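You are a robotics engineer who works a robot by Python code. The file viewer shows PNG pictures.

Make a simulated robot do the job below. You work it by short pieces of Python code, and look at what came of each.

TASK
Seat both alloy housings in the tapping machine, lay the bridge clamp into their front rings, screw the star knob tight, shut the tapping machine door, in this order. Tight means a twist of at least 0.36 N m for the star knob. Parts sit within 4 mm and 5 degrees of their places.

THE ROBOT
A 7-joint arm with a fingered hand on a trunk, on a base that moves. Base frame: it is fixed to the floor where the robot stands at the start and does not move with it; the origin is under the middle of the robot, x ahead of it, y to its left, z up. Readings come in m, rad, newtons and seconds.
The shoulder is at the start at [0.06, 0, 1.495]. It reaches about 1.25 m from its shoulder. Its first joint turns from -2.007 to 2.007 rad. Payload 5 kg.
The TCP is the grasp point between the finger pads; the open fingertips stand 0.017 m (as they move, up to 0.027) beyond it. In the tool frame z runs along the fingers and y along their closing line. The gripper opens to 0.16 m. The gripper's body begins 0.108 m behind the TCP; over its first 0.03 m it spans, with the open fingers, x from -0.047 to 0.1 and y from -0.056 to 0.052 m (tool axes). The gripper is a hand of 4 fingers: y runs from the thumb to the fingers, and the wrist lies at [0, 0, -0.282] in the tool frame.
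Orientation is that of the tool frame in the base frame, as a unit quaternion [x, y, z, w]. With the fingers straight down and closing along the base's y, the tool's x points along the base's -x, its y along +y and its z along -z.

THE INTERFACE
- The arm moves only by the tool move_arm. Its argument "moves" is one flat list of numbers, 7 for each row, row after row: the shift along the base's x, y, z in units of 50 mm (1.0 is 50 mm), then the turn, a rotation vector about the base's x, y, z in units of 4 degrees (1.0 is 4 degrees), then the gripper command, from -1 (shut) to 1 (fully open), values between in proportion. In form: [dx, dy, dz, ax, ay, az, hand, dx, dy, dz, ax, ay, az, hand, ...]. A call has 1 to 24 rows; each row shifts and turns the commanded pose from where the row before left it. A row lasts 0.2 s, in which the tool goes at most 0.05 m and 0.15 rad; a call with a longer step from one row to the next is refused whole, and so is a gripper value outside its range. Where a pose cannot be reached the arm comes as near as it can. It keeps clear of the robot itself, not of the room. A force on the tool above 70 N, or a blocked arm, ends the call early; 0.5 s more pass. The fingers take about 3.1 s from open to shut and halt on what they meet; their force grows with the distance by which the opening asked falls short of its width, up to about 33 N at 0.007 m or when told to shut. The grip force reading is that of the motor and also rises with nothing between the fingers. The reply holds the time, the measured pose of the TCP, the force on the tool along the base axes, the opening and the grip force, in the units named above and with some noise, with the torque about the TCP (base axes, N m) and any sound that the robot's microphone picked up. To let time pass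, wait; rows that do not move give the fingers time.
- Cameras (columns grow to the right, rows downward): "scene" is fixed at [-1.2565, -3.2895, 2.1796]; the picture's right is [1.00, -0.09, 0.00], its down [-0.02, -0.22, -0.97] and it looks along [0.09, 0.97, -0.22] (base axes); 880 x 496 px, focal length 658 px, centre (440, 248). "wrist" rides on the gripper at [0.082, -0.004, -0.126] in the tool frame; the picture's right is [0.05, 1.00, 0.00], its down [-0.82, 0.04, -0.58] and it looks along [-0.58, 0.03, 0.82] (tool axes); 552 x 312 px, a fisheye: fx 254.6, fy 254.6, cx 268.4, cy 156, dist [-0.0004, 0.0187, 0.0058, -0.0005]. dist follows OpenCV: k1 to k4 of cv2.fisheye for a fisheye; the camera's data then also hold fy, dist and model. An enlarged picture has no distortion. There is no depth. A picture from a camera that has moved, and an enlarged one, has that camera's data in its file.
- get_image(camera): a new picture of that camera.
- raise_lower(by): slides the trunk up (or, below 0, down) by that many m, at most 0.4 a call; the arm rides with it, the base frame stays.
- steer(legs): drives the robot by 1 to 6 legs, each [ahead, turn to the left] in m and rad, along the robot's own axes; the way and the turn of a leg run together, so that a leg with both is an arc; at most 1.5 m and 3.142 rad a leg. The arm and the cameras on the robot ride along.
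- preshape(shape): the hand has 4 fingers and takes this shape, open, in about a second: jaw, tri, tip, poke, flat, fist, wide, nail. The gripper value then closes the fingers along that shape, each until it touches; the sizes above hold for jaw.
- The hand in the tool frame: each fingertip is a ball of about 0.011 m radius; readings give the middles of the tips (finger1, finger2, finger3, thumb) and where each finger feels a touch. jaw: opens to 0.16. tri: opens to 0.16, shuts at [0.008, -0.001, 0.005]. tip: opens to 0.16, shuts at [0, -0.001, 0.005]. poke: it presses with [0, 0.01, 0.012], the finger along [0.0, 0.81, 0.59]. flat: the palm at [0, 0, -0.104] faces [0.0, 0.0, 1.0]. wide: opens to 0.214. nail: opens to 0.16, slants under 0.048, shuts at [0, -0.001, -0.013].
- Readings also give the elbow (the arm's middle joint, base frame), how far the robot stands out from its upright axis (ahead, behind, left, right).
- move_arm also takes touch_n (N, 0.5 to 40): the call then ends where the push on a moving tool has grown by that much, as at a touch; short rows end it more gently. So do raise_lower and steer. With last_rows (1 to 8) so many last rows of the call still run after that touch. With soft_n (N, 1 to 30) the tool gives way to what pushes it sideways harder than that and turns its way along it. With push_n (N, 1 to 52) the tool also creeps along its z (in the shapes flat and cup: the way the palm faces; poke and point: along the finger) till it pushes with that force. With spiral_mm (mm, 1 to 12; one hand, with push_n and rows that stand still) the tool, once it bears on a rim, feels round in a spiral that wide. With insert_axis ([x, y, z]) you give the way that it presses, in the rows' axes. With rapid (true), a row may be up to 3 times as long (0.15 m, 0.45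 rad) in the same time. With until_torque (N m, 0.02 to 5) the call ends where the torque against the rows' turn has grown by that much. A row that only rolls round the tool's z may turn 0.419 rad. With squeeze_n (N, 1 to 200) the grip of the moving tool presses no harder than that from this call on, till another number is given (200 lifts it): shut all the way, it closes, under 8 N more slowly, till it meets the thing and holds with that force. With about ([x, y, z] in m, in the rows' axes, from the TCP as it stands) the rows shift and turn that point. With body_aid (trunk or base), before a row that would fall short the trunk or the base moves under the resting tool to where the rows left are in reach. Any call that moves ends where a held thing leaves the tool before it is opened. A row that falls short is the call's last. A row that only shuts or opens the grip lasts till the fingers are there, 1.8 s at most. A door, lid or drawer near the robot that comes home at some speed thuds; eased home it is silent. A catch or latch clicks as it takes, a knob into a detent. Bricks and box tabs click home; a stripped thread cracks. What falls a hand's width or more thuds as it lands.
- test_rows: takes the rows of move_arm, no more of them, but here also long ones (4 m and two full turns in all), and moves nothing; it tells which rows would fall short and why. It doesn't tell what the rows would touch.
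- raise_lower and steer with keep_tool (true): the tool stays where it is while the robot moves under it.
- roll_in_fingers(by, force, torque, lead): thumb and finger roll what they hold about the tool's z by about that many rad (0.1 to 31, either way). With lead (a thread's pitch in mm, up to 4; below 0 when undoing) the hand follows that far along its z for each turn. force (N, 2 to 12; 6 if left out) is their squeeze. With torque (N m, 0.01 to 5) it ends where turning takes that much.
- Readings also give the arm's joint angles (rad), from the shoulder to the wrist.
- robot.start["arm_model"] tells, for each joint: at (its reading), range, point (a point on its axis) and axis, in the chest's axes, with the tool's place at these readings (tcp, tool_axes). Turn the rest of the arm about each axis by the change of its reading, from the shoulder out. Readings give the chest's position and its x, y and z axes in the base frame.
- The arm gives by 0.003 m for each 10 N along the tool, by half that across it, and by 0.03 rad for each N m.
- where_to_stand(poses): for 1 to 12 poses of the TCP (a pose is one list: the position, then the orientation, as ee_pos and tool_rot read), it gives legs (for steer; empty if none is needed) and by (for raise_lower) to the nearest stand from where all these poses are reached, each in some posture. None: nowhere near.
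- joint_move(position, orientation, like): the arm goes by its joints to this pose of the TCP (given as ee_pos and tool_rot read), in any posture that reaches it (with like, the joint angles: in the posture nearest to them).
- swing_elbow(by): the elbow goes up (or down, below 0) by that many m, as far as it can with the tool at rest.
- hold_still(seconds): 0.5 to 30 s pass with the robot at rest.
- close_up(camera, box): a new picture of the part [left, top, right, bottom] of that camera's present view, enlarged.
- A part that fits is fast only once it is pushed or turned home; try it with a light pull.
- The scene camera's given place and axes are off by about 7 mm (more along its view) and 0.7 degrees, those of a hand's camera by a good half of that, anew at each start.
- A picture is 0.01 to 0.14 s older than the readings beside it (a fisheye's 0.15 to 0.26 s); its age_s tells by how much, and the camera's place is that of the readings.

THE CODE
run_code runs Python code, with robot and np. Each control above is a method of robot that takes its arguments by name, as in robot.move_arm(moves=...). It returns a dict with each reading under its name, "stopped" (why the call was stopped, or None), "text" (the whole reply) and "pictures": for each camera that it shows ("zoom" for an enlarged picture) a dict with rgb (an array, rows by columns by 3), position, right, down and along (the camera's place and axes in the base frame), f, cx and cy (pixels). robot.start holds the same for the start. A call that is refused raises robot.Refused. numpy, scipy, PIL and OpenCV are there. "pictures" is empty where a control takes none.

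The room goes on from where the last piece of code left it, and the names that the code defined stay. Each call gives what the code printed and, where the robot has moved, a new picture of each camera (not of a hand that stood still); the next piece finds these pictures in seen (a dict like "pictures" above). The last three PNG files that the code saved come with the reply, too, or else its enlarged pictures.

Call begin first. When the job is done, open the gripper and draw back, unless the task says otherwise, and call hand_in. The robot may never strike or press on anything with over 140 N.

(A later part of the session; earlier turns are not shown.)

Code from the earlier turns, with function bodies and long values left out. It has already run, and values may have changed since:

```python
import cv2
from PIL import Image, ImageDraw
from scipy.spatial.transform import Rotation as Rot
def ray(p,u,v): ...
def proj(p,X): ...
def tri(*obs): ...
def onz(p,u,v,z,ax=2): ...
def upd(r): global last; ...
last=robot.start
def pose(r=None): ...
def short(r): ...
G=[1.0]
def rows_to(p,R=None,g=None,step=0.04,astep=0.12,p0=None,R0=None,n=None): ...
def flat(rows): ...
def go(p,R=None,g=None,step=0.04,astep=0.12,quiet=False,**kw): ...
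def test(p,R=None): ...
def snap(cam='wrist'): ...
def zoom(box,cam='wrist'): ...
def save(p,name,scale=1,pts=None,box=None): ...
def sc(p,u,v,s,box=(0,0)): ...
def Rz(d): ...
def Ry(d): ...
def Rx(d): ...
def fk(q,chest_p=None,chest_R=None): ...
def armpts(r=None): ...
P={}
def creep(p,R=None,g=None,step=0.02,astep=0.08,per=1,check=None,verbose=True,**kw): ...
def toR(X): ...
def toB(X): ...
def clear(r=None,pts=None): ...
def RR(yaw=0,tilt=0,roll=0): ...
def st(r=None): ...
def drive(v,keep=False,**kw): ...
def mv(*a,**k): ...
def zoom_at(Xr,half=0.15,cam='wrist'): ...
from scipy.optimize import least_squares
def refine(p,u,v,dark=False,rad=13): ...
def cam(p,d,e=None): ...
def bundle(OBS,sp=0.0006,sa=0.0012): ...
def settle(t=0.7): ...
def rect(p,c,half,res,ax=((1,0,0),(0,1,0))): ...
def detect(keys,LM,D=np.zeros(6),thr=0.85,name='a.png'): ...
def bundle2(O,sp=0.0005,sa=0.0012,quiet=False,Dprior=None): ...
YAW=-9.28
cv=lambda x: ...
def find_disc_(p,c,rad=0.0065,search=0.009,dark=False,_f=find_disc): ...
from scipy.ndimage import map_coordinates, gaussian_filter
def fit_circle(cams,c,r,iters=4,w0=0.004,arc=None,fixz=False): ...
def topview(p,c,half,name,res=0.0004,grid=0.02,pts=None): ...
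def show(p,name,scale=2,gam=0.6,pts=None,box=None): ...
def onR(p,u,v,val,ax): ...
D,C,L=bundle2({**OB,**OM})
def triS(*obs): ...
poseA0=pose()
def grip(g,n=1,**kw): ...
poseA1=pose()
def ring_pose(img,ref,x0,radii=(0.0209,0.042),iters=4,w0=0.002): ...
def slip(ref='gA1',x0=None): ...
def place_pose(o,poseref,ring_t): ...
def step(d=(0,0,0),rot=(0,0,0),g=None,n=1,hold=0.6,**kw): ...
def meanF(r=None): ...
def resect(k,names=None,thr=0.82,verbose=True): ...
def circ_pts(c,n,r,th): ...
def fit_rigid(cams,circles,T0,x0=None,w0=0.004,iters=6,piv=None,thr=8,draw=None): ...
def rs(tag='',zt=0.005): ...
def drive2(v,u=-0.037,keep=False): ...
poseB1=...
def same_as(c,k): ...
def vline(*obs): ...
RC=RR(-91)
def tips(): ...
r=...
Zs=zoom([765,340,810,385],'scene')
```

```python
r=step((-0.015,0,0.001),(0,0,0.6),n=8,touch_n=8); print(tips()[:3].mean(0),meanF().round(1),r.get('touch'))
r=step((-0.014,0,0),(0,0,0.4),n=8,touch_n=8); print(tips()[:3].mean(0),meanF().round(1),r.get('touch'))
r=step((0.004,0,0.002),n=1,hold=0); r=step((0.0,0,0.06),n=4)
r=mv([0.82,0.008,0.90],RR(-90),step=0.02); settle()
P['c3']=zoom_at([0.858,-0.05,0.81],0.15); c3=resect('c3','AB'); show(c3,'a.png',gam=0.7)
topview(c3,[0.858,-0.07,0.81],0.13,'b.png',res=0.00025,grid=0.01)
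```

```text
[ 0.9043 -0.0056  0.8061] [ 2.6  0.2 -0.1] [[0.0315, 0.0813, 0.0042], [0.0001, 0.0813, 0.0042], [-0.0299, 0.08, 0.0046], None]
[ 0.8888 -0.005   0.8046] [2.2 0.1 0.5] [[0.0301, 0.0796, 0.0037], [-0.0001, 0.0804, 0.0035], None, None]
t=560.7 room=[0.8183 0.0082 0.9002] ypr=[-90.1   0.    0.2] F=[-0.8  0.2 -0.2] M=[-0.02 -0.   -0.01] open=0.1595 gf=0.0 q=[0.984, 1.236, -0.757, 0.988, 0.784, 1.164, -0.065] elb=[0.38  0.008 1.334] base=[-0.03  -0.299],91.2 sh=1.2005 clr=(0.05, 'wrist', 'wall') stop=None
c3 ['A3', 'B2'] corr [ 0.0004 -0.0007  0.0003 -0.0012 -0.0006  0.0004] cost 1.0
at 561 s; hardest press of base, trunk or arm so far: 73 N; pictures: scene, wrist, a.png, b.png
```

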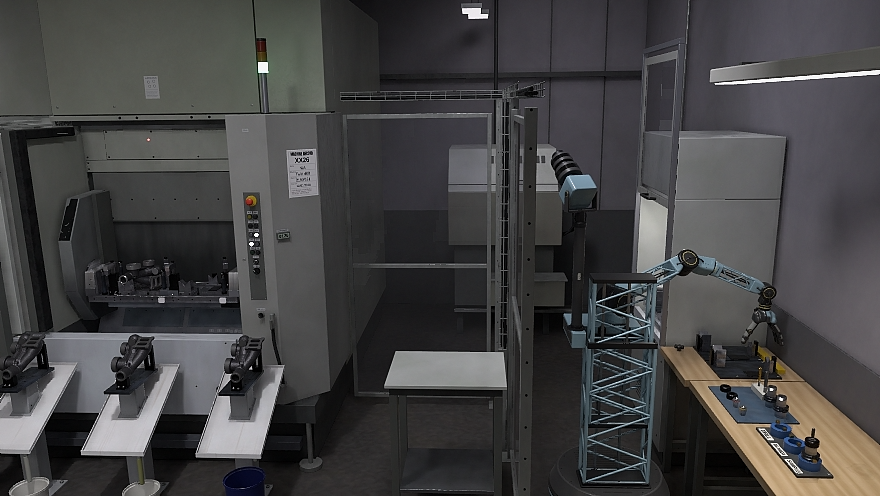

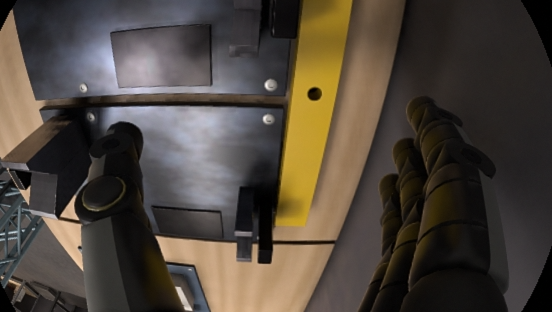

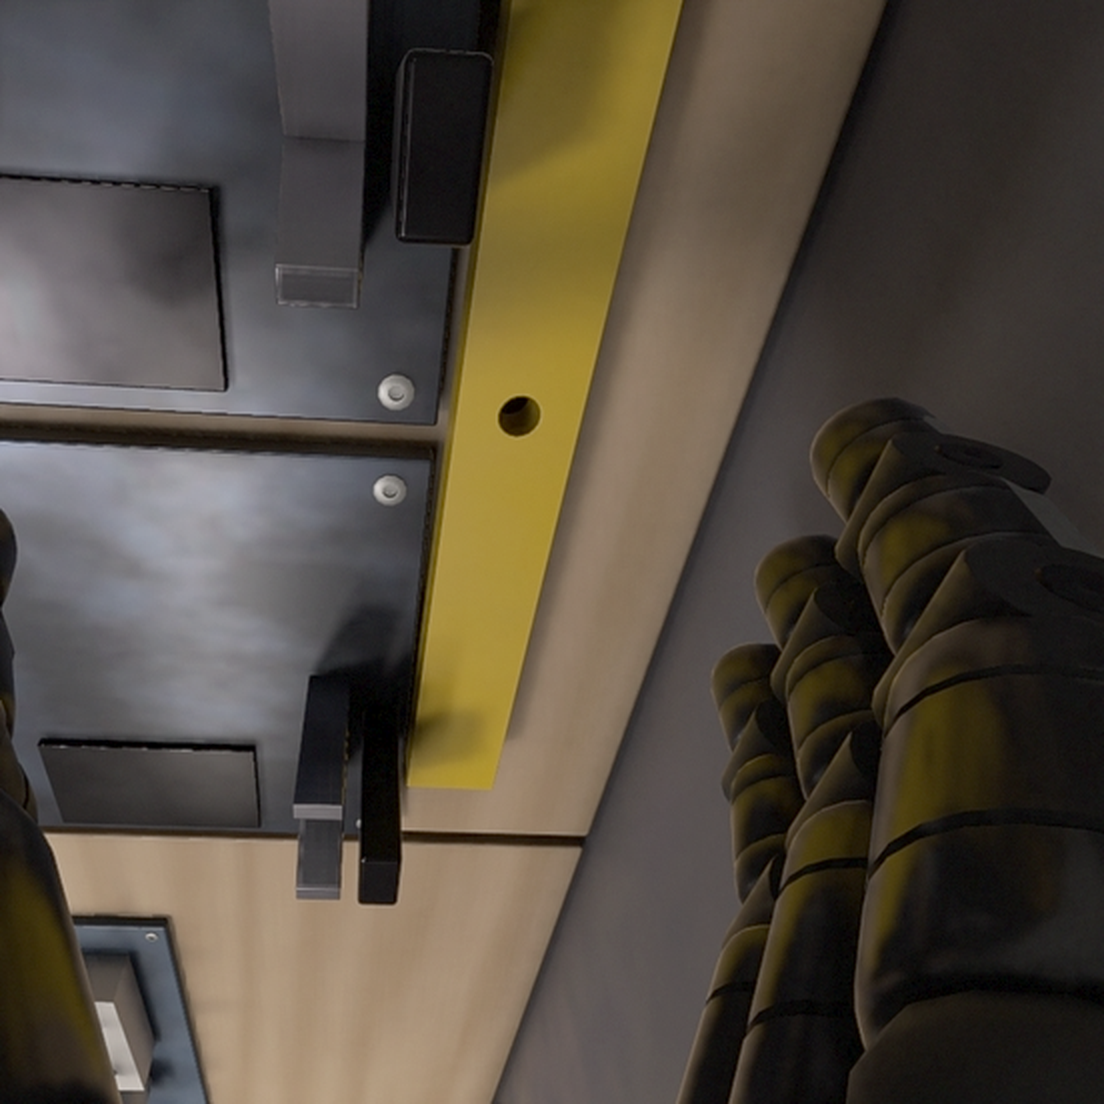

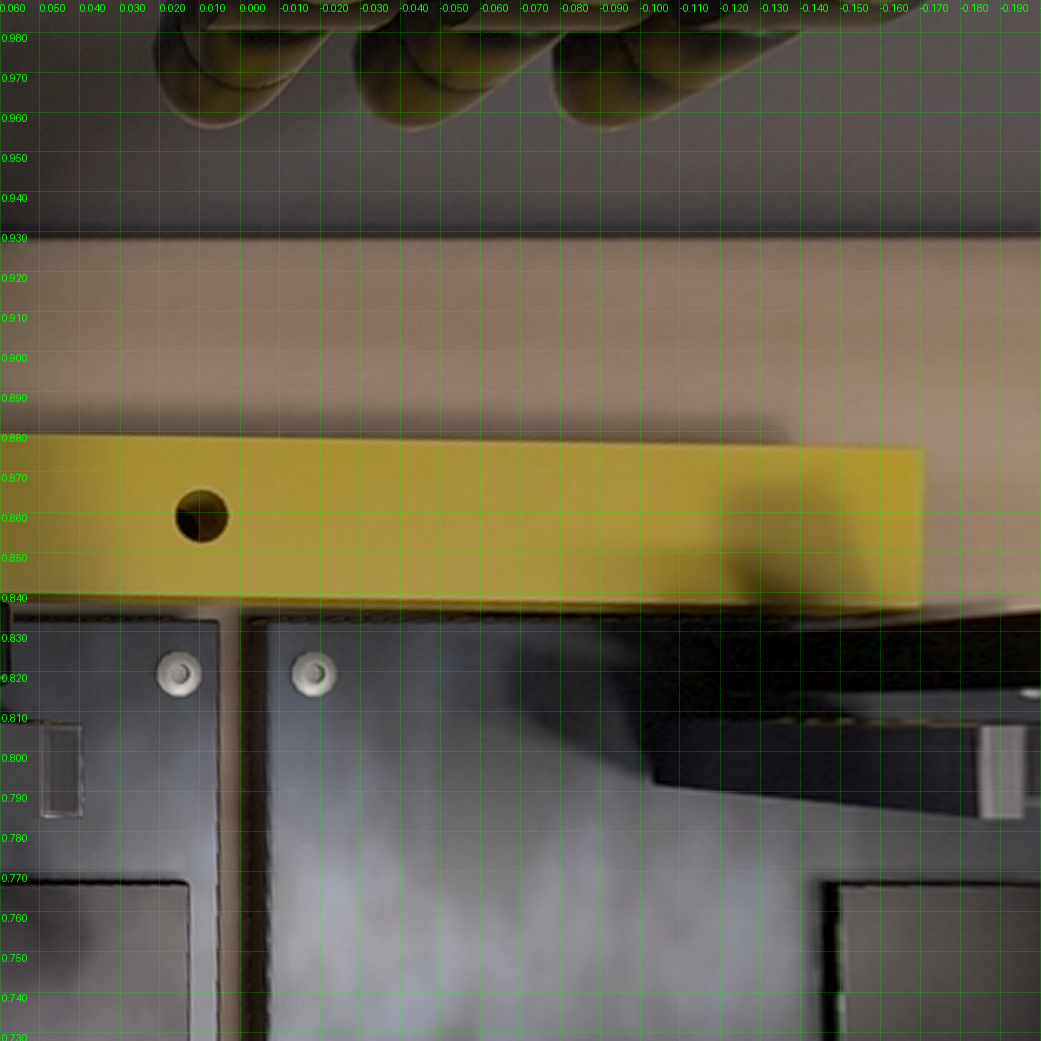

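```python
RC=RR(-90.8)
r=grip(-0.32,3)
r=mv([0.859,0.0095,0.85],RC,step=0.01,per=4,touch_n=3,minc=0.0)
if r: r=mv([0.859,0.0095,0.818],RC,step=0.005,per=7,touch_n=2.5,minc=0.0)
settle(); print(tips())
for i in range(5):
    r=step((0,0,-0.002),touch_n=3); print(toR(r['ee_pos']),tips()[:,2],meanF().round(1),r.get('touch'))
    if np.linalg.norm(meanF())>1.0 or r.get('touch'): break
```

```text
t=564.4 room=[0.8182 0.008  0.9002] ypr=[-90.1   0.    0.2] F=[ 0.1  0.4 -0.3] M=[ 0.03  0.04 -0.02] open=0.0552 gf=0.0 q=[0.983, 1.236, -0.757, 0.991, 0.784, 1.162, -0.066] elb=[0.379 0.009 1.336] base=[-0.03  -0.299],91.2 sh=1.2005 clr=(0.05, 'wrist', 'wall') stop=None
   > mean force: [-0.03, -0.09, 0.07]
[[0.0304, 0.0376, 0.0072], [0.0005, 0.0381, 0.006], [-0.0298, 0.0384, 0.0056], [-0.0004, -0.0397, 0.0039]]
t=568.0 room=[0.8579 0.0097 0.8495] ypr=[-90.6  -0.2   0. ] F=[ 0.4 -0.4  0.1] M=[-0.01  0.02  0.02] open=0.0552 gf=0.2 q=[1.079, 1.382, -0.737, 0.733, 0.78, 1.213, 0.023] elb=[ 0.415 -0.024  1.263] base=[-0.03  -0.299],91.2 sh=1.2005 clr=(0.01, 'wrist', 'wall') stop=None
t=570.0 room=[0.861  0.0113 0.8184] ypr=[-90.7   0.    0.2] F=[-0.7 -0.6 -0.3] M=[ 0.05  0.02 -0.03] open=0.0552 gf=0.1 q=[1.093, 1.426, -0.723, 0.698, 0.78, 1.192, 0.035] elb=[ 0.42 -0.03  1.24] base=[-0.03  -0.299],91.2 sh=1.2005 clr=(0.008, 'wrist', 'wall') stop=None
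[[ 0.8989  0.0413  0.8112]
 [ 0.899   0.0114  0.8124]
 [ 0.899  -0.0189  0.8128]
 [ 0.8212  0.0115  0.8145]]
[0.8606 0.0105 0.8167] [0.8095 0.8107 0.8111 0.8128] [-0.1  0.5 -0. ] None
[0.8605 0.0098 0.814 ] [0.8068 0.808  0.8084 0.8101] [ 0.3  0.4 -0. ] None
[0.8613 0.0108 0.8125] [0.8053 0.8065 0.8069 0.8086] [0.2 0.1 0.3] None
   STOP stopped in row 1: the force on the tool changed by as much as was asked; the commanded pose now lies on the row's line, as far along as the tool got
[0.8605 0.0113 0.8101] [0.8029 0.8041 0.8045 0.8062] [ 0.5 -0.1  1. ] [None, None, None, [0.0008, -0.0453, 0.0185]]
at 576 s; hardest press of base, trunk or arm so far: 73 N; pictures: scene, wrist
```

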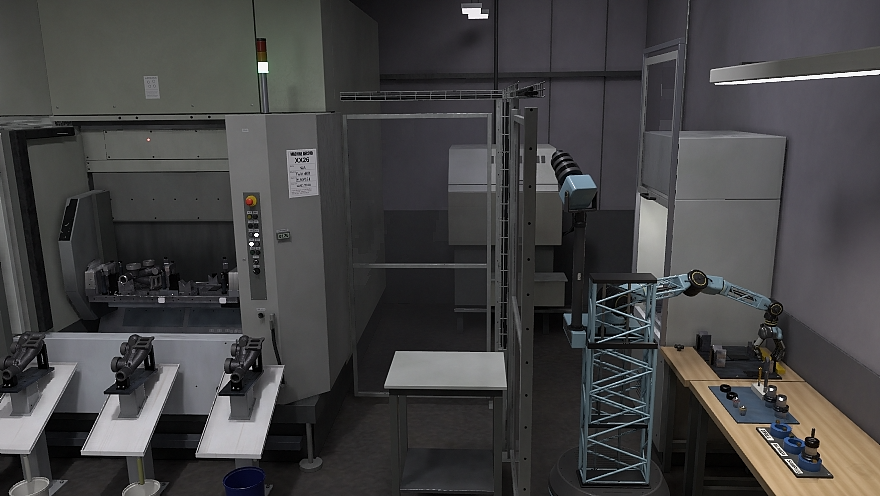

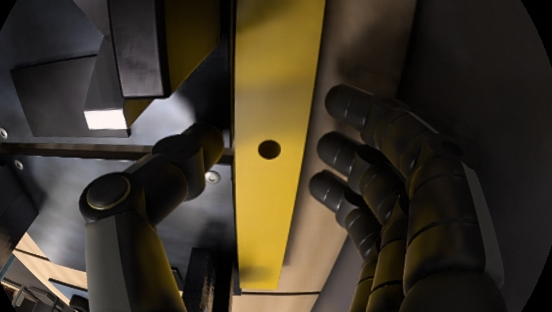

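```python
r=step((-0.0005,-0.001,0.0003),hold=0)
r=grip(-1,3,squeeze_n=8); r=grip(-1,2,squeeze_n=200); settle(); P['cg0']=zoom([220,100,320,200]); poseC0=pose()
r=step((0.0,0,0.02),n=5,touch_n=25); st(); P['cg1']=zoom([220,100,320,200])
def hole_in_tool(p,r0=0.00675,x0=(0,0,0.0)):
    """fit the clamp's hole edge; position in the tool frame (camera model only, no pose noise)"""
    q=dict(p); Rc=np.c_[[0.05,1.0,0],[-0.82,0.04,-0.58],[-0.58,0.03,0.82]]
    q.update(position=CAMT[0],right=CAMT[1][:,0],down=CAMT[1][:,1],along=CAMT[1][:,2]); q=cam(q,D)
    g=p['rgb'].astype(float)[...,:2].mean(2); g=gaussian_filter(g,1.0)
    u,v=proj(q,np.array(x0))[0]; w=int(p['f']*0.016/0.15); x1,y1=max(0,int(u)-w),max(0,int(v)-w)
    sub=g[y1:int(v)+w,x1:int(u)+w]; bg=np.percentile(sub,70); m=(sub<0.68*bg).astype(np.uint8)
    cs_,_=cv2.findContours(m,cv2.RETR_EXTERNAL,cv2.CHAIN_APPROX_NONE); c=max(cs_,key=cv2.contourArea)[:,0,:]+[x1,y1]
    RS=[ray(q,*k) for k in c[::3]]; O=np.array([a for a,b in RS]); Dd=np.array([b for a,b in RS])
    return q,O,Dd
# camera pose in the tool frame, averaged over readings
acc=[]
for k,ps in [('gA0',poseA0),('gA1',poseA1),('gB1',poseB1),('cg0',poseC0)]:
    p=P[k]; acc.append((ps[1].inv().apply(p['position']-ps[0]),ps[1].inv().as_matrix()@np.c_[p['right'],p['down'],p['along']]))
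for a in acc: print(a[0],a[1].T.ravel().round(4))
```

```text
t=578.2 room=[0.8597 0.0097 0.8117] ypr=[-90.7   0.    0. ] F=[0.1 0.1 0.5] M=[-0.    0.01 -0.01] open=0.0355 gf=8.4 q=[1.094, 1.435, -0.719, 0.695, 0.78, 1.187, 0.035] elb=[ 0.422 -0.03   1.237] base=[-0.03  -0.299],91.2 sh=1.2005 clr=(0.01, 'wrist', 'wall') stop=None
   > mean force: [-0.06, -0.08, 0.38]
   > touch: [[0.0296, 0.0191, 0.0058], [0.0003, 0.0202, 0.0075], [-0.0294, 0.0189, 0.006], [-0.0003, -0.0221, 0.0059]]
[[0.0299, 0.0285, 0.0056], [-0.0004, 0.0281, 0.0063], [-0.03, 0.0282, 0.0067], [-0.0008, -0.0315, 0.0043]]
t=579.0 room=[0.8598 0.0097 0.8112] ypr=[-90.7   0.    0.2] F=[ 0.6 -0.3 -0.7] M=[-0.07 -0.03 -0.01] open=0.0349 gf=32.9 q=[1.094, 1.435, -0.719, 0.698, 0.78, 1.183, 0.035] elb=[ 0.418 -0.03   1.237] base=[-0.03  -0.299],91.2 sh=1.2005 clr=(0.009, 'wrist', 'wall') stop=None
   > mean force: [-0.26, -0.38, 0.05]
   > touch: [[0.0296, 0.0186, 0.0057], [0.0004, 0.019, 0.0055], [-0.0296, 0.0185, 0.0065], [0.0002, -0.0199, 0.0045]]
[[0.0304, 0.0264, 0.0059], [0.0009, 0.0269, 0.0055], [-0.03, 0.0266, 0.0054], [-0.0007, -0.0305, 0.0042]]
t=581.9 room=[0.8598 0.0094 0.8303] ypr=[-90.7   0.    0. ] F=[ 0.3 -0.8 -8.1] M=[-0.04  0.04  0.  ] open=0.0351 gf=33.1 q=[1.089, 1.403, -0.719, 0.717, 0.77, 1.197, 0.03] elb=[ 0.418 -0.027  1.253] base=[-0.03  -0.299],91.2 sh=1.2005 clr=(0.009, 'wrist', 'wall') stop=None
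   > mean force: [0.43, 0.0, -7.52]
   > touch: [[0.0297, 0.0191, 0.0064], [0.0002, 0.0191, 0.0059], [-0.0303, 0.0192, 0.0053], [0.0002, -0.0206, 0.004]]
[ 0.0825 -0.0045 -0.1254] [ 0.0538  0.9985  0.     -0.815   0.0439 -0.5779 -0.577   0.031   0.8162]
[ 0.0801 -0.0037 -0.1242] [ 0.0509  0.9987 -0.0007 -0.8164  0.0411 -0.576  -0.5753  0.0299  0.8174]
[ 0.081  -0.0056 -0.1246] [ 0.05    0.9988  0.0005 -0.8152  0.0411 -0.5778 -0.5771  0.0286  0.8162]
[ 0.0822 -0.0044 -0.1252] [ 0.052   0.9987  0.0004 -0.8158  0.0428 -0.5768 -0.5761  0.0297  0.8169]
at 582 s; hardest press of base, trunk or arm so far: 73 N; pictures: scene, wrist, 819_zoom.png, 822_zoom.png
```

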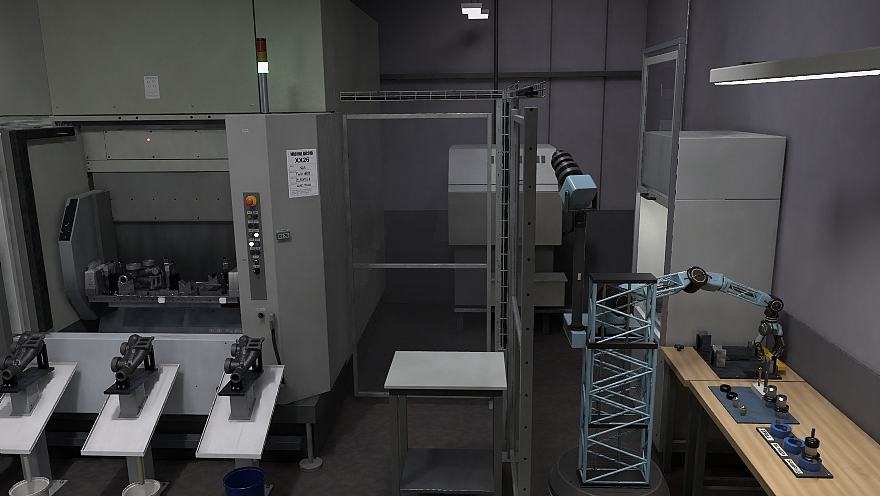

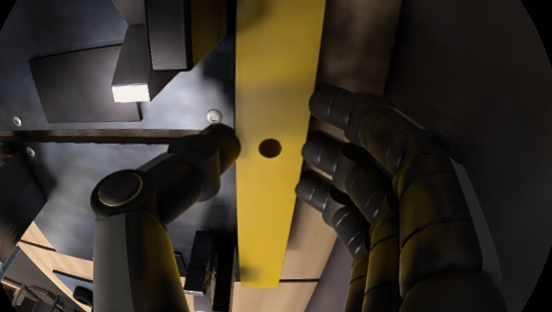

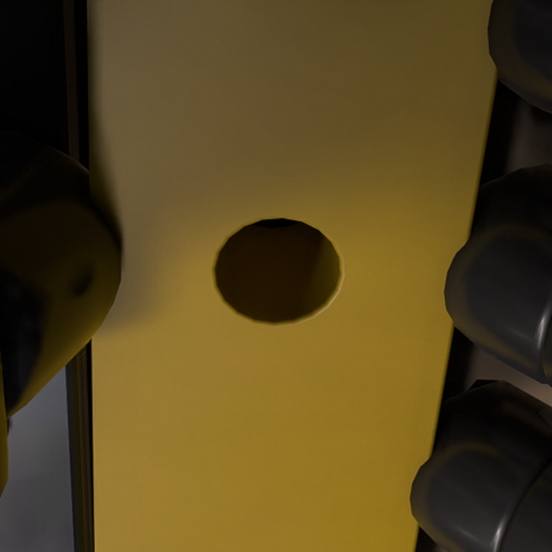

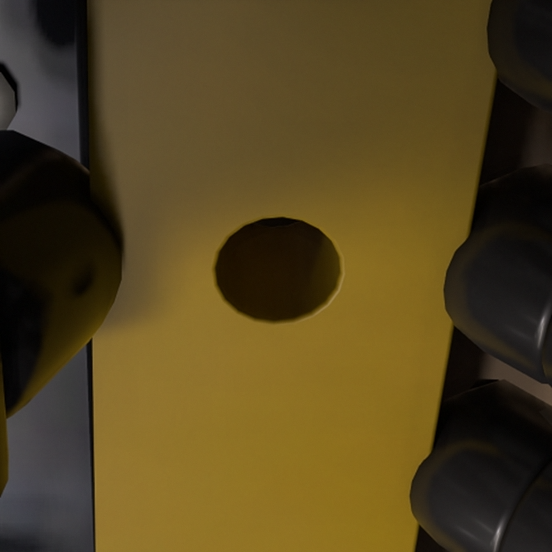

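```python
r=mv([0.857,0.005,0.93],RC,step=0.012,per=5,touch_n=6,minc=0.0)
if r: r=mv([0.80,-0.01,0.96],RC,step=0.015,per=5,minc=0.0)
settle(); Zs=zoom([740,300,800,370],'scene'); show(Zs,'a.png',1.5,gam=0.6)
if r: r=mv([0.46,-0.01,0.96],RR(-90),step=0.025,per=5)
settle(); P['cg2']=zoom([220,100,320,200]); Zs=zoom([670,295,730,365],'scene'); show(Zs,'b.png',1.5,gam=0.6)
```

```text
t=587.4 room=[0.858  0.0055 0.9319] ypr=[-90.7   0.    0. ] F=[-0.4 -0.3 -8.3] M=[-0.01  0.01  0.03] open=0.0351 gf=33.0 q=[1.075, 1.274, -0.724, 0.77, 0.723, 1.276, 0.024] elb=[ 0.407 -0.029  1.314] base=[-0.03  -0.299],91.2 sh=1.2005 clr=(0.012, 'wrist', 'wall') stop=None
   > touch: [[0.0302, 0.0193, 0.0066], [0.0008, 0.0193, 0.0061], [-0.0289, 0.0196, 0.0054], [-0.0001, -0.021, 0.0044]]
t=588.8 room=[ 0.7991 -0.0105  0.9593] ypr=[-91.1   0.    0.2] F=[ 2.2  0.9 -8.5] M=[-0.02  0.06  0.01] open=0.0351 gf=33.5 q=[0.963, 1.112, -0.752, 1.105, 0.724, 1.173, -0.077] elb=[0.358 0.001 1.388] base=[-0.03  -0.299],91.2 sh=1.1972 clr=(0.07, 'wrist', 'wall') stop=None
   > touch: [[0.03, 0.0195, 0.006], [-0.0005, 0.0184, 0.0064], [-0.0303, 0.0188, 0.0064], [-0.0008, -0.0209, 0.0051]]
t=593.8 room=[ 0.4587 -0.0101  0.9597] ypr=[-89.7   0.1  -0.2] F=[ 0.1  0.1 -8.2] M=[-0.01 -0.02 -0.01] open=0.0349 gf=32.9 q=[0.503, 0.651, -0.798, 2.121, 0.757, 0.688, -0.236] elb=[0.146 0.033 1.58 ] base=[-0.03  -0.299],91.2 sh=1.2014 clr=(0.094, 'elbow', 'railR') stop=None
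   > touch: [[0.0303, 0.0198, 0.0062], [0.0002, 0.0189, 0.006], [-0.03, 0.0187, 0.0063], [0.0, -0.0212, 0.0041]]
at 595 s; hardest press of base, trunk or arm so far: 73 N; pictures: scene, wrist, a.png, b.png
```

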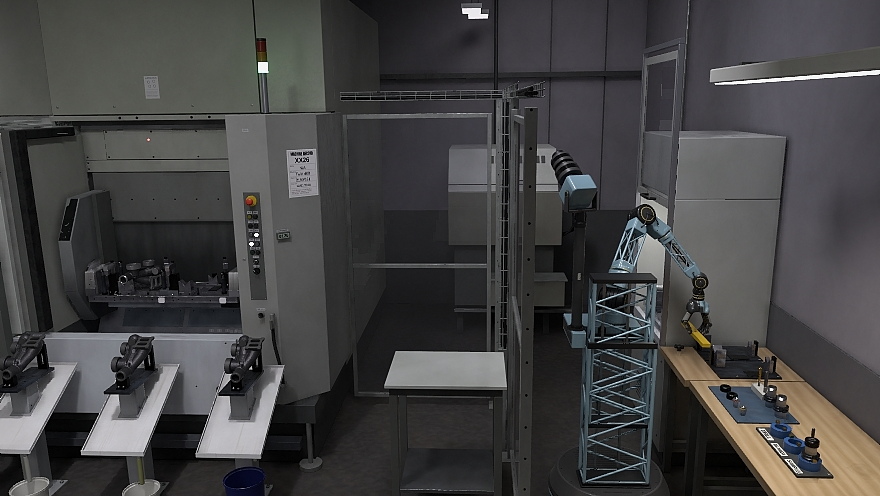

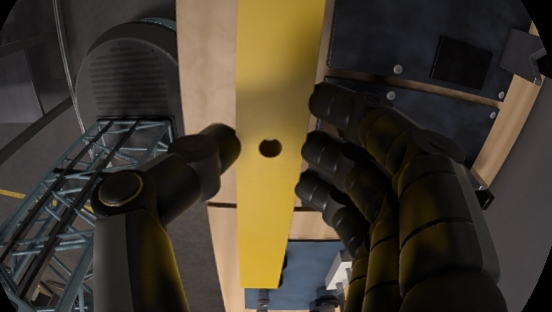

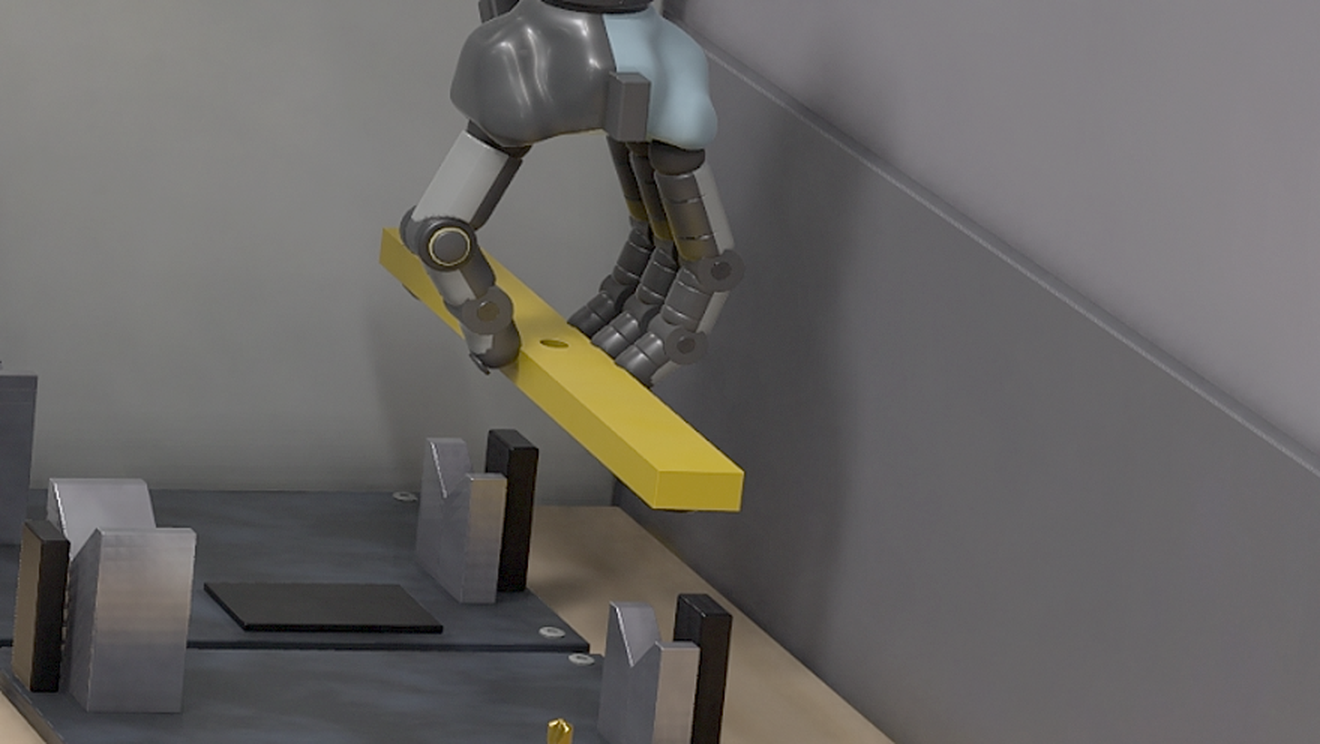

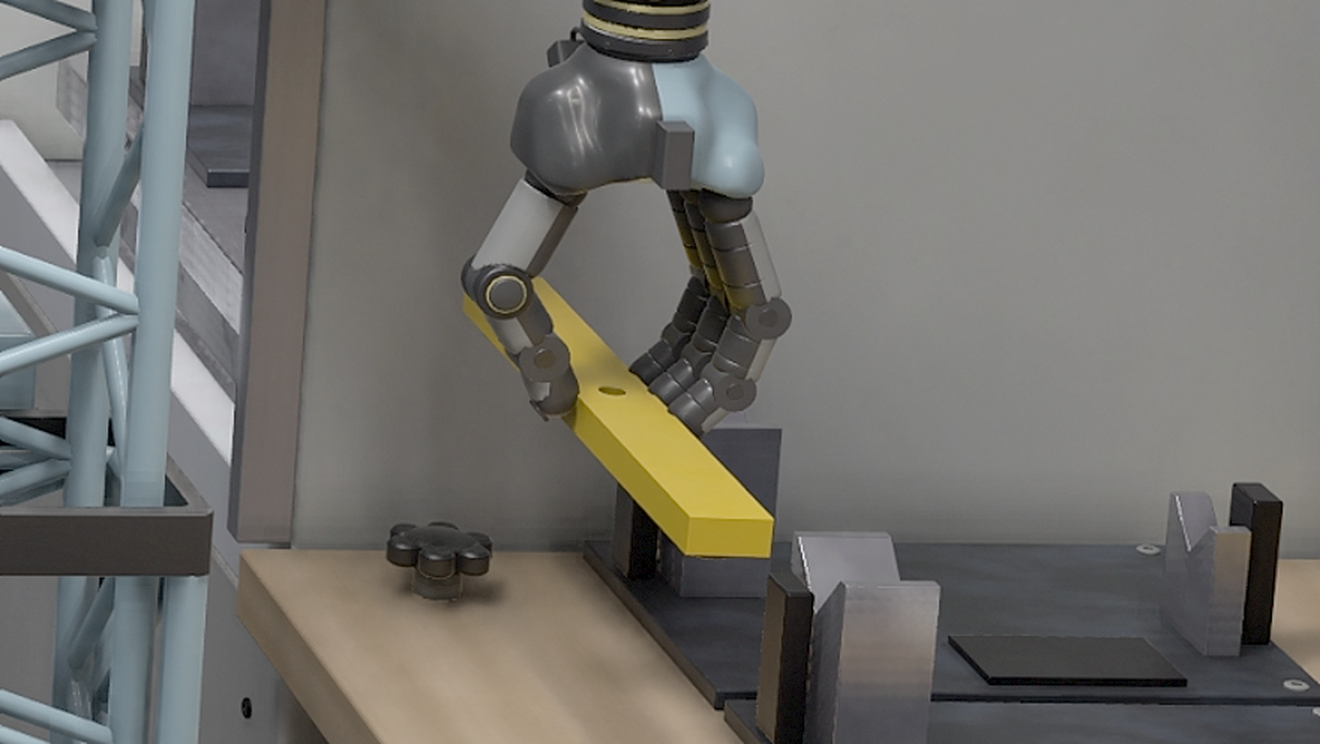

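```python
r=mv([0.468,0.016,0.88],RR(-90),step=0.015,per=6,touch_n=4)
if r: r=mv([0.468,0.016,0.822],RR(-90),step=0.008,per=8,touch_n=3)
for i in range(10):
    r=step((0,0,-0.002)); print(toR(r['ee_pos']),meanF().round(1),toR(r['moment']).round(2))
    if meanF()[2]>-1.5: break
r=grip(-1,1,squeeze_n=4); r=grip(-0.35,2,squeeze_n=200); settle()
P['c4']=zoom([220,100,320,200])
r=step((0,0,-0.0065),n=3,touch_n=3); st(); print(tips())
```

```text
t=598.4 room=[0.4695 0.0166 0.8787] ypr=[-89.6   0.6  -0.1] F=[-0.3 -0.7 -7.9] M=[ 0.   -0.01 -0.02] open=0.0348 gf=33.5 q=[0.581, 0.789, -0.663, 2.072, 0.911, 0.595, -0.314] elb=[0.194 0.064 1.53 ] base=[-0.03  -0.299],91.2 sh=1.2015 clr=(0.056, 'elbow', 'railR') stop=None
   > touch: [[0.03, 0.0194, 0.0056], [-0.0002, 0.0187, 0.0061], [-0.03, 0.0194, 0.006], [-0.0014, -0.0211, 0.0041]]
t=601.4 room=[0.4671 0.0167 0.8256] ypr=[-90.4   0.    0.5] F=[ 0.9  0.2 -7.4] M=[-0.01 -0.01 -0.01] open=0.0348 gf=32.4 q=[0.641, 0.86, -0.567, 2.065, 0.995, 0.504, -0.368] elb=[0.225 0.07  1.497] base=[-0.03  -0.299],91.2 sh=1.2014 clr=(0.048, 'elbow', 'railR') stop=stopped in row 8: the force on the tool changed by as much as was asked; the commanded pose now lies on the row's line, as far along as the tool got
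   > touch: [[0.0301, 0.0189, 0.0056], [0.0003, 0.0187, 0.0065], [-0.0297, 0.0198, 0.0058], [0.0003, -0.0215, 0.0044]]
   > stopped in row 8: the force on the tool changed by as much as was asked; the commanded pose now lies on the row's line, as far along as the tool got
[0.4664 0.0182 0.8254] [ 0.2  0.2 -7.9] [ 0.01 -0.04 -0.01]
[0.4676 0.018  0.823 ] [-0. -0. -8.] [ 0.01 -0.03 -0.01]
[0.4672 0.0174 0.8197] [ 0.1 -0.1 -7.5] [-0.06  0.02 -0.02]
[0.4668 0.0169 0.8184] [ 0.6 -0.3 -6.3] [-0.12  0.01 -0.01]
[0.467  0.0174 0.8164] [ 0.5  0.1 -6. ] [-0.22 -0.02 -0.01]
[0.4671 0.017  0.8155] [ 0.2  0.3 -6. ] [-0.24 -0.03  0.02]
[0.4675 0.0165 0.8134] [ 0.5  0.4 -5.8] [-0.27 -0.02 -0.02]
[0.4674 0.0161 0.8111] [ 1.6  0.2 -3. ] [-0.26 -0.1  -0.02]
[0.4665 0.0174 0.8124] [ 2.   0.4 -0.1] [-0.24 -0.15 -0.01]
t=612.9 room=[0.4665 0.0174 0.8125] ypr=[-90.4  -0.2   0.6] F=[ 1.2 -0.1  1. ] M=[-0.1  -0.04 -0.09] open=0.0352 gf=6.2 q=[0.656, 0.885, -0.545, 2.058, 1.012, 0.482, -0.38] elb=[0.229 0.073 1.489] base=[-0.03  -0.299],91.2 sh=1.2007 clr=(0.047, 'elbow', 'railR') stop=None
   > mean force: [1.75, -0.32, 0.64]
   > touch: [[0.0303, 0.0185, 0.0066], [-0.0001, 0.0192, 0.0065], [-0.0291, 0.0174, 0.0054], [0.0006, -0.0205, 0.0047]]
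[[0.0302, 0.0282, 0.0062], [0.0009, 0.0269, 0.0055], [-0.0301, 0.0273, 0.0057], [0.0, -0.0314, 0.0043]]
t=615.8 room=[0.4671 0.016  0.8128] ypr=[-90.4   0.1   0.6] F=[-0.3  0.1 -0.2] M=[-0.02  0.01  0.  ] open=0.052 gf=0.1 q=[0.661, 0.88, -0.541, 2.059, 1.012, 0.482, -0.386] elb=[0.229 0.072 1.492] base=[-0.03  -0.299],91.2 sh=1.2007 clr=(0.049, 'elbow', 'railR') stop=None
   > mean force: [-0.05, -0.16, -0.31]
[[0.0296, 0.0359, 0.005], [0.0003, 0.0358, 0.0061], [-0.0302, 0.0361, 0.0062], [-0.0007, -0.039, 0.0036]]
t=618.1 room=[0.4664 0.0178 0.8008] ypr=[-90.4   0.1   0.6] F=[ 0.1  0.3 -0.4] M=[ 0.02 -0.01 -0.01] open=0.052 gf=0.1 q=[0.677, 0.897, -0.52, 2.053, 1.028, 0.464, -0.4] elb=[0.238 0.073 1.481] base=[-0.03  -0.299],91.2 sh=1.2007 clr=(0.048, 'elbow', 'railR') stop=None
   > mean force: [-0.07, -0.03, 0.14]
[[ 0.5026  0.0471  0.7962]
 [ 0.5023  0.0178  0.795 ]
 [ 0.5024 -0.0127  0.7949]
 [ 0.4275  0.0173  0.7968]]
at 618 s; hardest press of base, trunk or arm so far: 73 N; pictures: scene, wrist, 864_zoom.png
```

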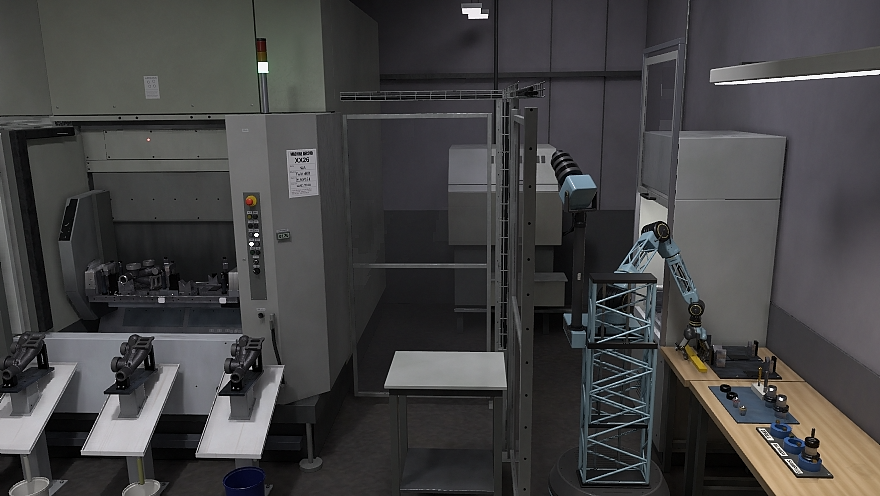

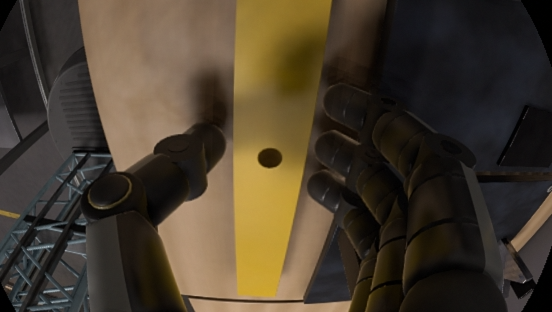

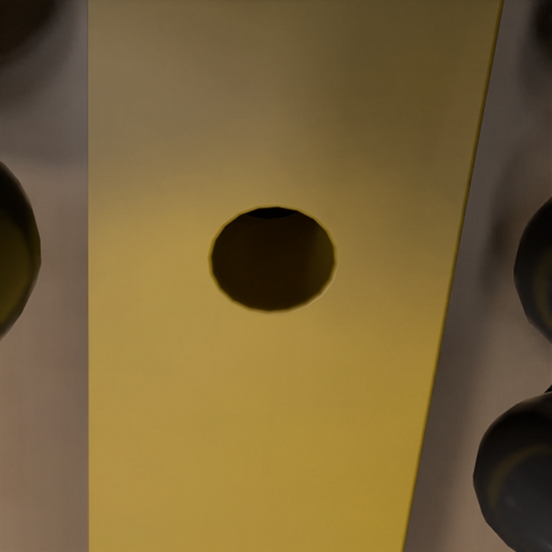

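```python
ACC=[]
def snap2():
    r=robot.get_image(camera='wrist'); p=r['pictures']['wrist']; ps=pose()
    ACC.append((ps[1].inv().apply(p['position']-ps[0]),ps[1].inv()*Rot.from_matrix(np.c_[p['right'],p['down'],p['along']])))
    return p
def toolcam(p):
    pos=np.array([0.082,-0.0043,-0.1256]); Rm=Rot.from_matrix(np.array([[0.0517,0.9987,0.0],[-0.8156,0.0422,-0.5771],[-0.5764,0.0298,0.8166]]).T).as_matrix()
    q=dict(p); q.update(position=pos,right=Rm[:,0],down=Rm[:,1],along=Rm[:,2]); return cam(q,D)
def yel(p): 
    a=p['rgb'].astype(float); return gaussian_filter((a[...,0]+a[...,1])/2-a[...,2],0.7)
def fit_bar(x0=None,name=None):
    pics=[zoom([222,0,330,200]),zoom([225,235,315,312]),zoom([235,120,305,190])]
    cams=[toolcam(p) for p in pics]; Gs=[yel(p) for p in pics]
    x=np.array([0,0,-0.005,0,0,0.]) if x0 is None else np.array(x0,float)
    tf=lambda y,X: Rot.from_rotvec(y[3:]).apply(X)+y[:3]
    E=[((t,s*0.02,0),(0,s,0)) for s in (-1,1) for t in np.arange(-0.175,0.08,0.005) if abs(t)>0.018 and not (s>0 and -0.075<t<0.048)]
    E+=[((-0.18,t,0),(-1,0,0)) for t in np.linspace(-0.016,0.016,15)]
    E+=[((0.00675*np.cos(a),0.00675*np.sin(a),0),(-np.cos(a),-np.sin(a),0)) for a in np.linspace(0,2*np.pi,30,endpoint=False)]
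    EP=np.array([e[0] for e in E],float); EN=np.array([e[1] for e in E],float)
    for it in range(6):
        ob=[]
        for q,g in zip(cams,Gs):
            for i in range(len(E)):
                w=max(0.004/1.6**it,0.0008)*(4 if EN[i,0]==-1 and EP[i,0]<-0.1 else 1); ts=np.linspace(-w,w,41)
                uv=proj(q,tf(x,EP[i]+ts[:,None]*EN[i])); I=map_coordinates(g,[uv[:,1],uv[:,0]],order=1,cval=np.nan)
                if np.isnan(I).any(): continue
                dI=-np.gradient(I); j=dI.argmax()
                if 0<j<40 and I[:5].mean()-I[-5:].mean()>12: ob.append((*ray(q,*uv[j]),i))
        O=np.array([o[0] for o in ob]); Dd=np.array([o[1] for o in ob]); I_=np.array([o[2] for o in ob])
        def res(y):
            Ri=Rot.from_rotvec(y[3:]).inv(); o=Ri.apply(O-y[:3]); d=Ri.apply(Dd); Q=o+d*(-o[:,2]/d[:,2])[:,None]
            return ((Q-EP[I_])*EN[I_]).sum(1)*np.where(EP[I_,0]<-0.179,0.4,1)
        s=least_squares(res,x,loss='cauchy',f_scale=0.00015,x_scale=[.001]*3+[.01]*3); x=s.x
    print('hole(top) in tool mm',(x[:3]*1000).round(2),'rot deg',np.degrees(x[3:]).round(2),len(ob),round(float(np.median(np.abs(s.fun))),5))
    if name:
        im=Image.new('RGB',(1656,552))
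        for k,(q,p) in enumerate(zip(cams,pics)):
            t=Image.fromarray(p['rgb']); d=ImageDraw.Draw(t)
            for u,v in proj(q,tf(x,EP)): d.ellipse([u-1,v-1,u+1,v+1],fill='red')
            im.paste(t,(552*k,0))
        im.save(name)
    return x
xb=fit_bar([0,0,-0.009,0,0,0],'a.png')
p,R_=pose(); print('hole room',toR(p+R_.apply(xb[:3])), (Rz(-YAW)*R_*Rot.from_rotvec(xb[3:])).as_matrix().T)
```

```text
hole(top) in tool mm [-0.46 -1.56 -7.15] rot deg [ 0.58 -0.21  0.83] 138 8e-05
hole room [0.4648 0.0173 0.8079] [[ 0.0211  0.9998 -0.0014]
 [ 0.9998 -0.0211 -0.0004]
 [-0.0004 -0.0014 -1.    ]]
at 618 s; hardest press of base, trunk or arm so far: 73 N; pictures: a.png
```

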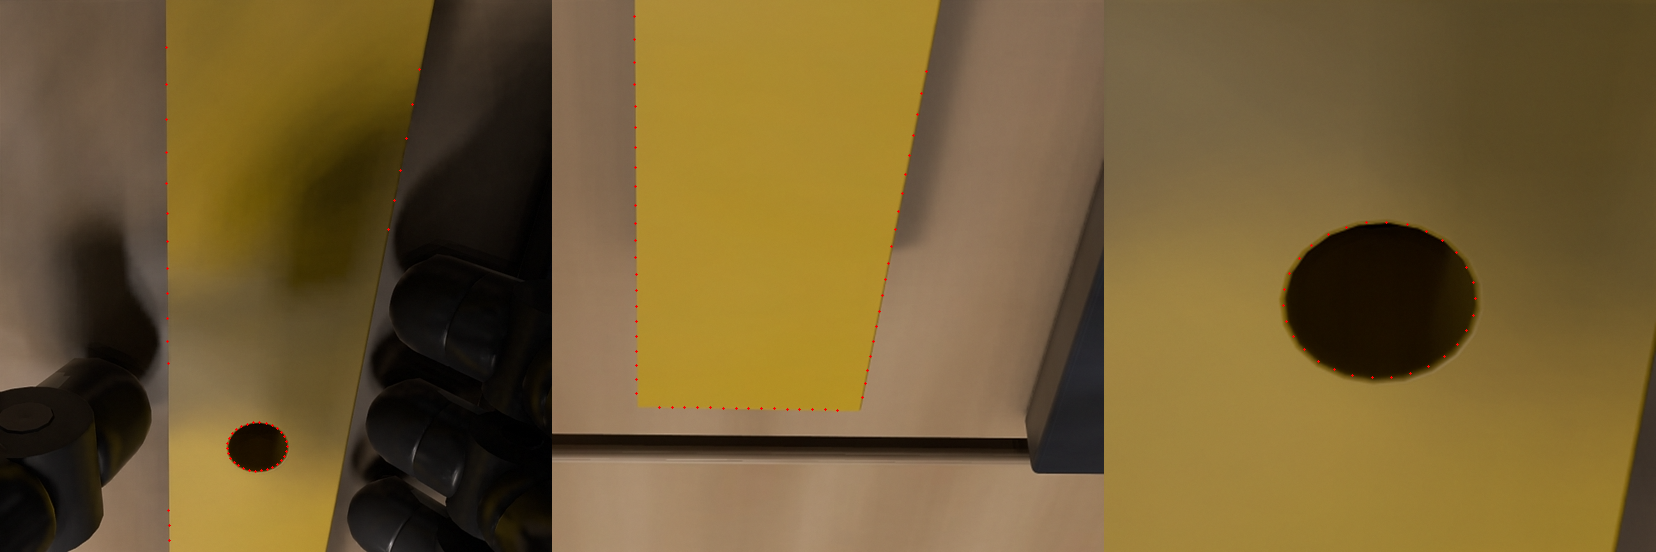

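```python
r=step((-0.001,-0.0003,0.003),(0,0,-0.7)); xb=fit_bar(xb+[0,0,0.003,0,0,0])
r=grip(-1,3,squeeze_n=8); r=grip(-1,2,squeeze_n=200); settle(); xb=fit_bar(xb)
r=step((0,0,0.03),n=6); st(); xb=fit_bar(xb)
r=mv([0.46,-0.01,0.98],RR(-90),step=0.015,per=6); settle(); xb=fit_bar(xb)
```

```text
hole(top) in tool mm [ 0.57 -0.84 -4.91] rot deg [ 0.67 -0.22  0.33] 138 4e-05
t=620.9 room=[0.4658 0.0166 0.8034] ypr=[-90.8   0.1   0.6] F=[-0.  -1.2 -0.1] M=[ 0.   -0.07 -0.04] open=0.0358 gf=8.3 q=[0.675, 0.892, -0.524, 2.058, 1.03, 0.466, -0.393] elb=[0.236 0.069 1.485] base=[-0.03  -0.299],91.2 sh=1.2006 clr=(0.049, 'elbow', 'railR') stop=None
   > mean force: [0.47, -0.2, 0.15]
   > touch: [[0.0311, 0.0198, 0.0063], [-0.0003, 0.0202, 0.0063], [-0.0304, 0.02, 0.0064], [0.0003, -0.02, 0.0036]]
[[0.0299, 0.0288, 0.0067], [-0.0002, 0.0279, 0.0063], [-0.0299, 0.0292, 0.0055], [-0.0003, -0.0309, 0.0034]]
t=621.7 room=[0.4659 0.0167 0.8032] ypr=[-90.9   0.1   0.6] F=[-0.9  0.2  0.5] M=[ 0.05 -0.06 -0.02] open=0.0345 gf=33.0 q=[0.675, 0.892, -0.522, 2.058, 1.03, 0.464, -0.394] elb=[0.236 0.069 1.485] base=[-0.03  -0.299],91.2 sh=1.2007 clr=(0.049, 'elbow', 'railR') stop=None
   > mean force: [-0.62, -0.45, -0.12]
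   > touch: [[0.0304, 0.0201, 0.0059], [-0.0003, 0.0209, 0.0066], [-0.0299, 0.0197, 0.0057], [0.0001, -0.0197, 0.004]]
[[0.0305, 0.0277, 0.0058], [-0.0002, 0.0279, 0.0063], [-0.0295, 0.0274, 0.0058], [-0.0005, -0.0282, 0.0038]]
hole(top) in tool mm [ 0.57 -0.82 -5.16] rot deg [ 0.97 -0.24  0.24] 139 7e-05
t=624.6 room=[0.4667 0.0158 0.8344] ypr=[-90.9   0.1   0.4] F=[-0.  -0.6 -8. ] M=[0.02 0.04 0.03] open=0.0345 gf=32.4 q=[0.637, 0.845, -0.574, 2.072, 0.972, 0.51, -0.344] elb=[0.217 0.068 1.505] base=[-0.03  -0.299],91.2 sh=1.2007 clr=(0.051, 'elbow', 'railR') stop=None
   > mean force: [-0.24, 0.09, -7.98]
   > touch: [[0.0297, 0.0199, 0.0059], [0.0007, 0.0203, 0.0056], [-0.0299, 0.0199, 0.0055], [-0.0002, -0.0196, 0.0036]]
hole(top) in tool mm [ 0.52 -0.71 -4.79] rot deg [ 1.32 -0.48  0.12] 137 5e-05
t=627.6 room=[ 0.4604 -0.0074  0.9813] ypr=[-90.4  -0.3  -0.1] F=[ 0.6 -0.1 -7.4] M=[ 0.   -0.03  0.02] open=0.0344 gf=32.8 q=[0.464, 0.627, -0.838, 2.112, 0.714, 0.719, -0.183] elb=[0.134 0.029 1.59 ] base=[-0.03  -0.299],91.2 sh=1.2012 clr=(0.099, 'elbow', 'railR') stop=None
   > touch: [[0.0293, 0.0203, 0.0055], [0.0, 0.0204, 0.0057], [-0.03, 0.0189, 0.0064], [0.0001, -0.0207, 0.0044]]
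hole(top) in tool mm [ 0.57 -0.77 -4.74] rot deg [ 1.14 -0.46  0.  ] 136 4e-05
at 628 s; hardest press of base, trunk or arm so far: 73 N; pictures: scene, wrist, 891_zoom.png, 892_zoom.png, 893_zoom.png
```

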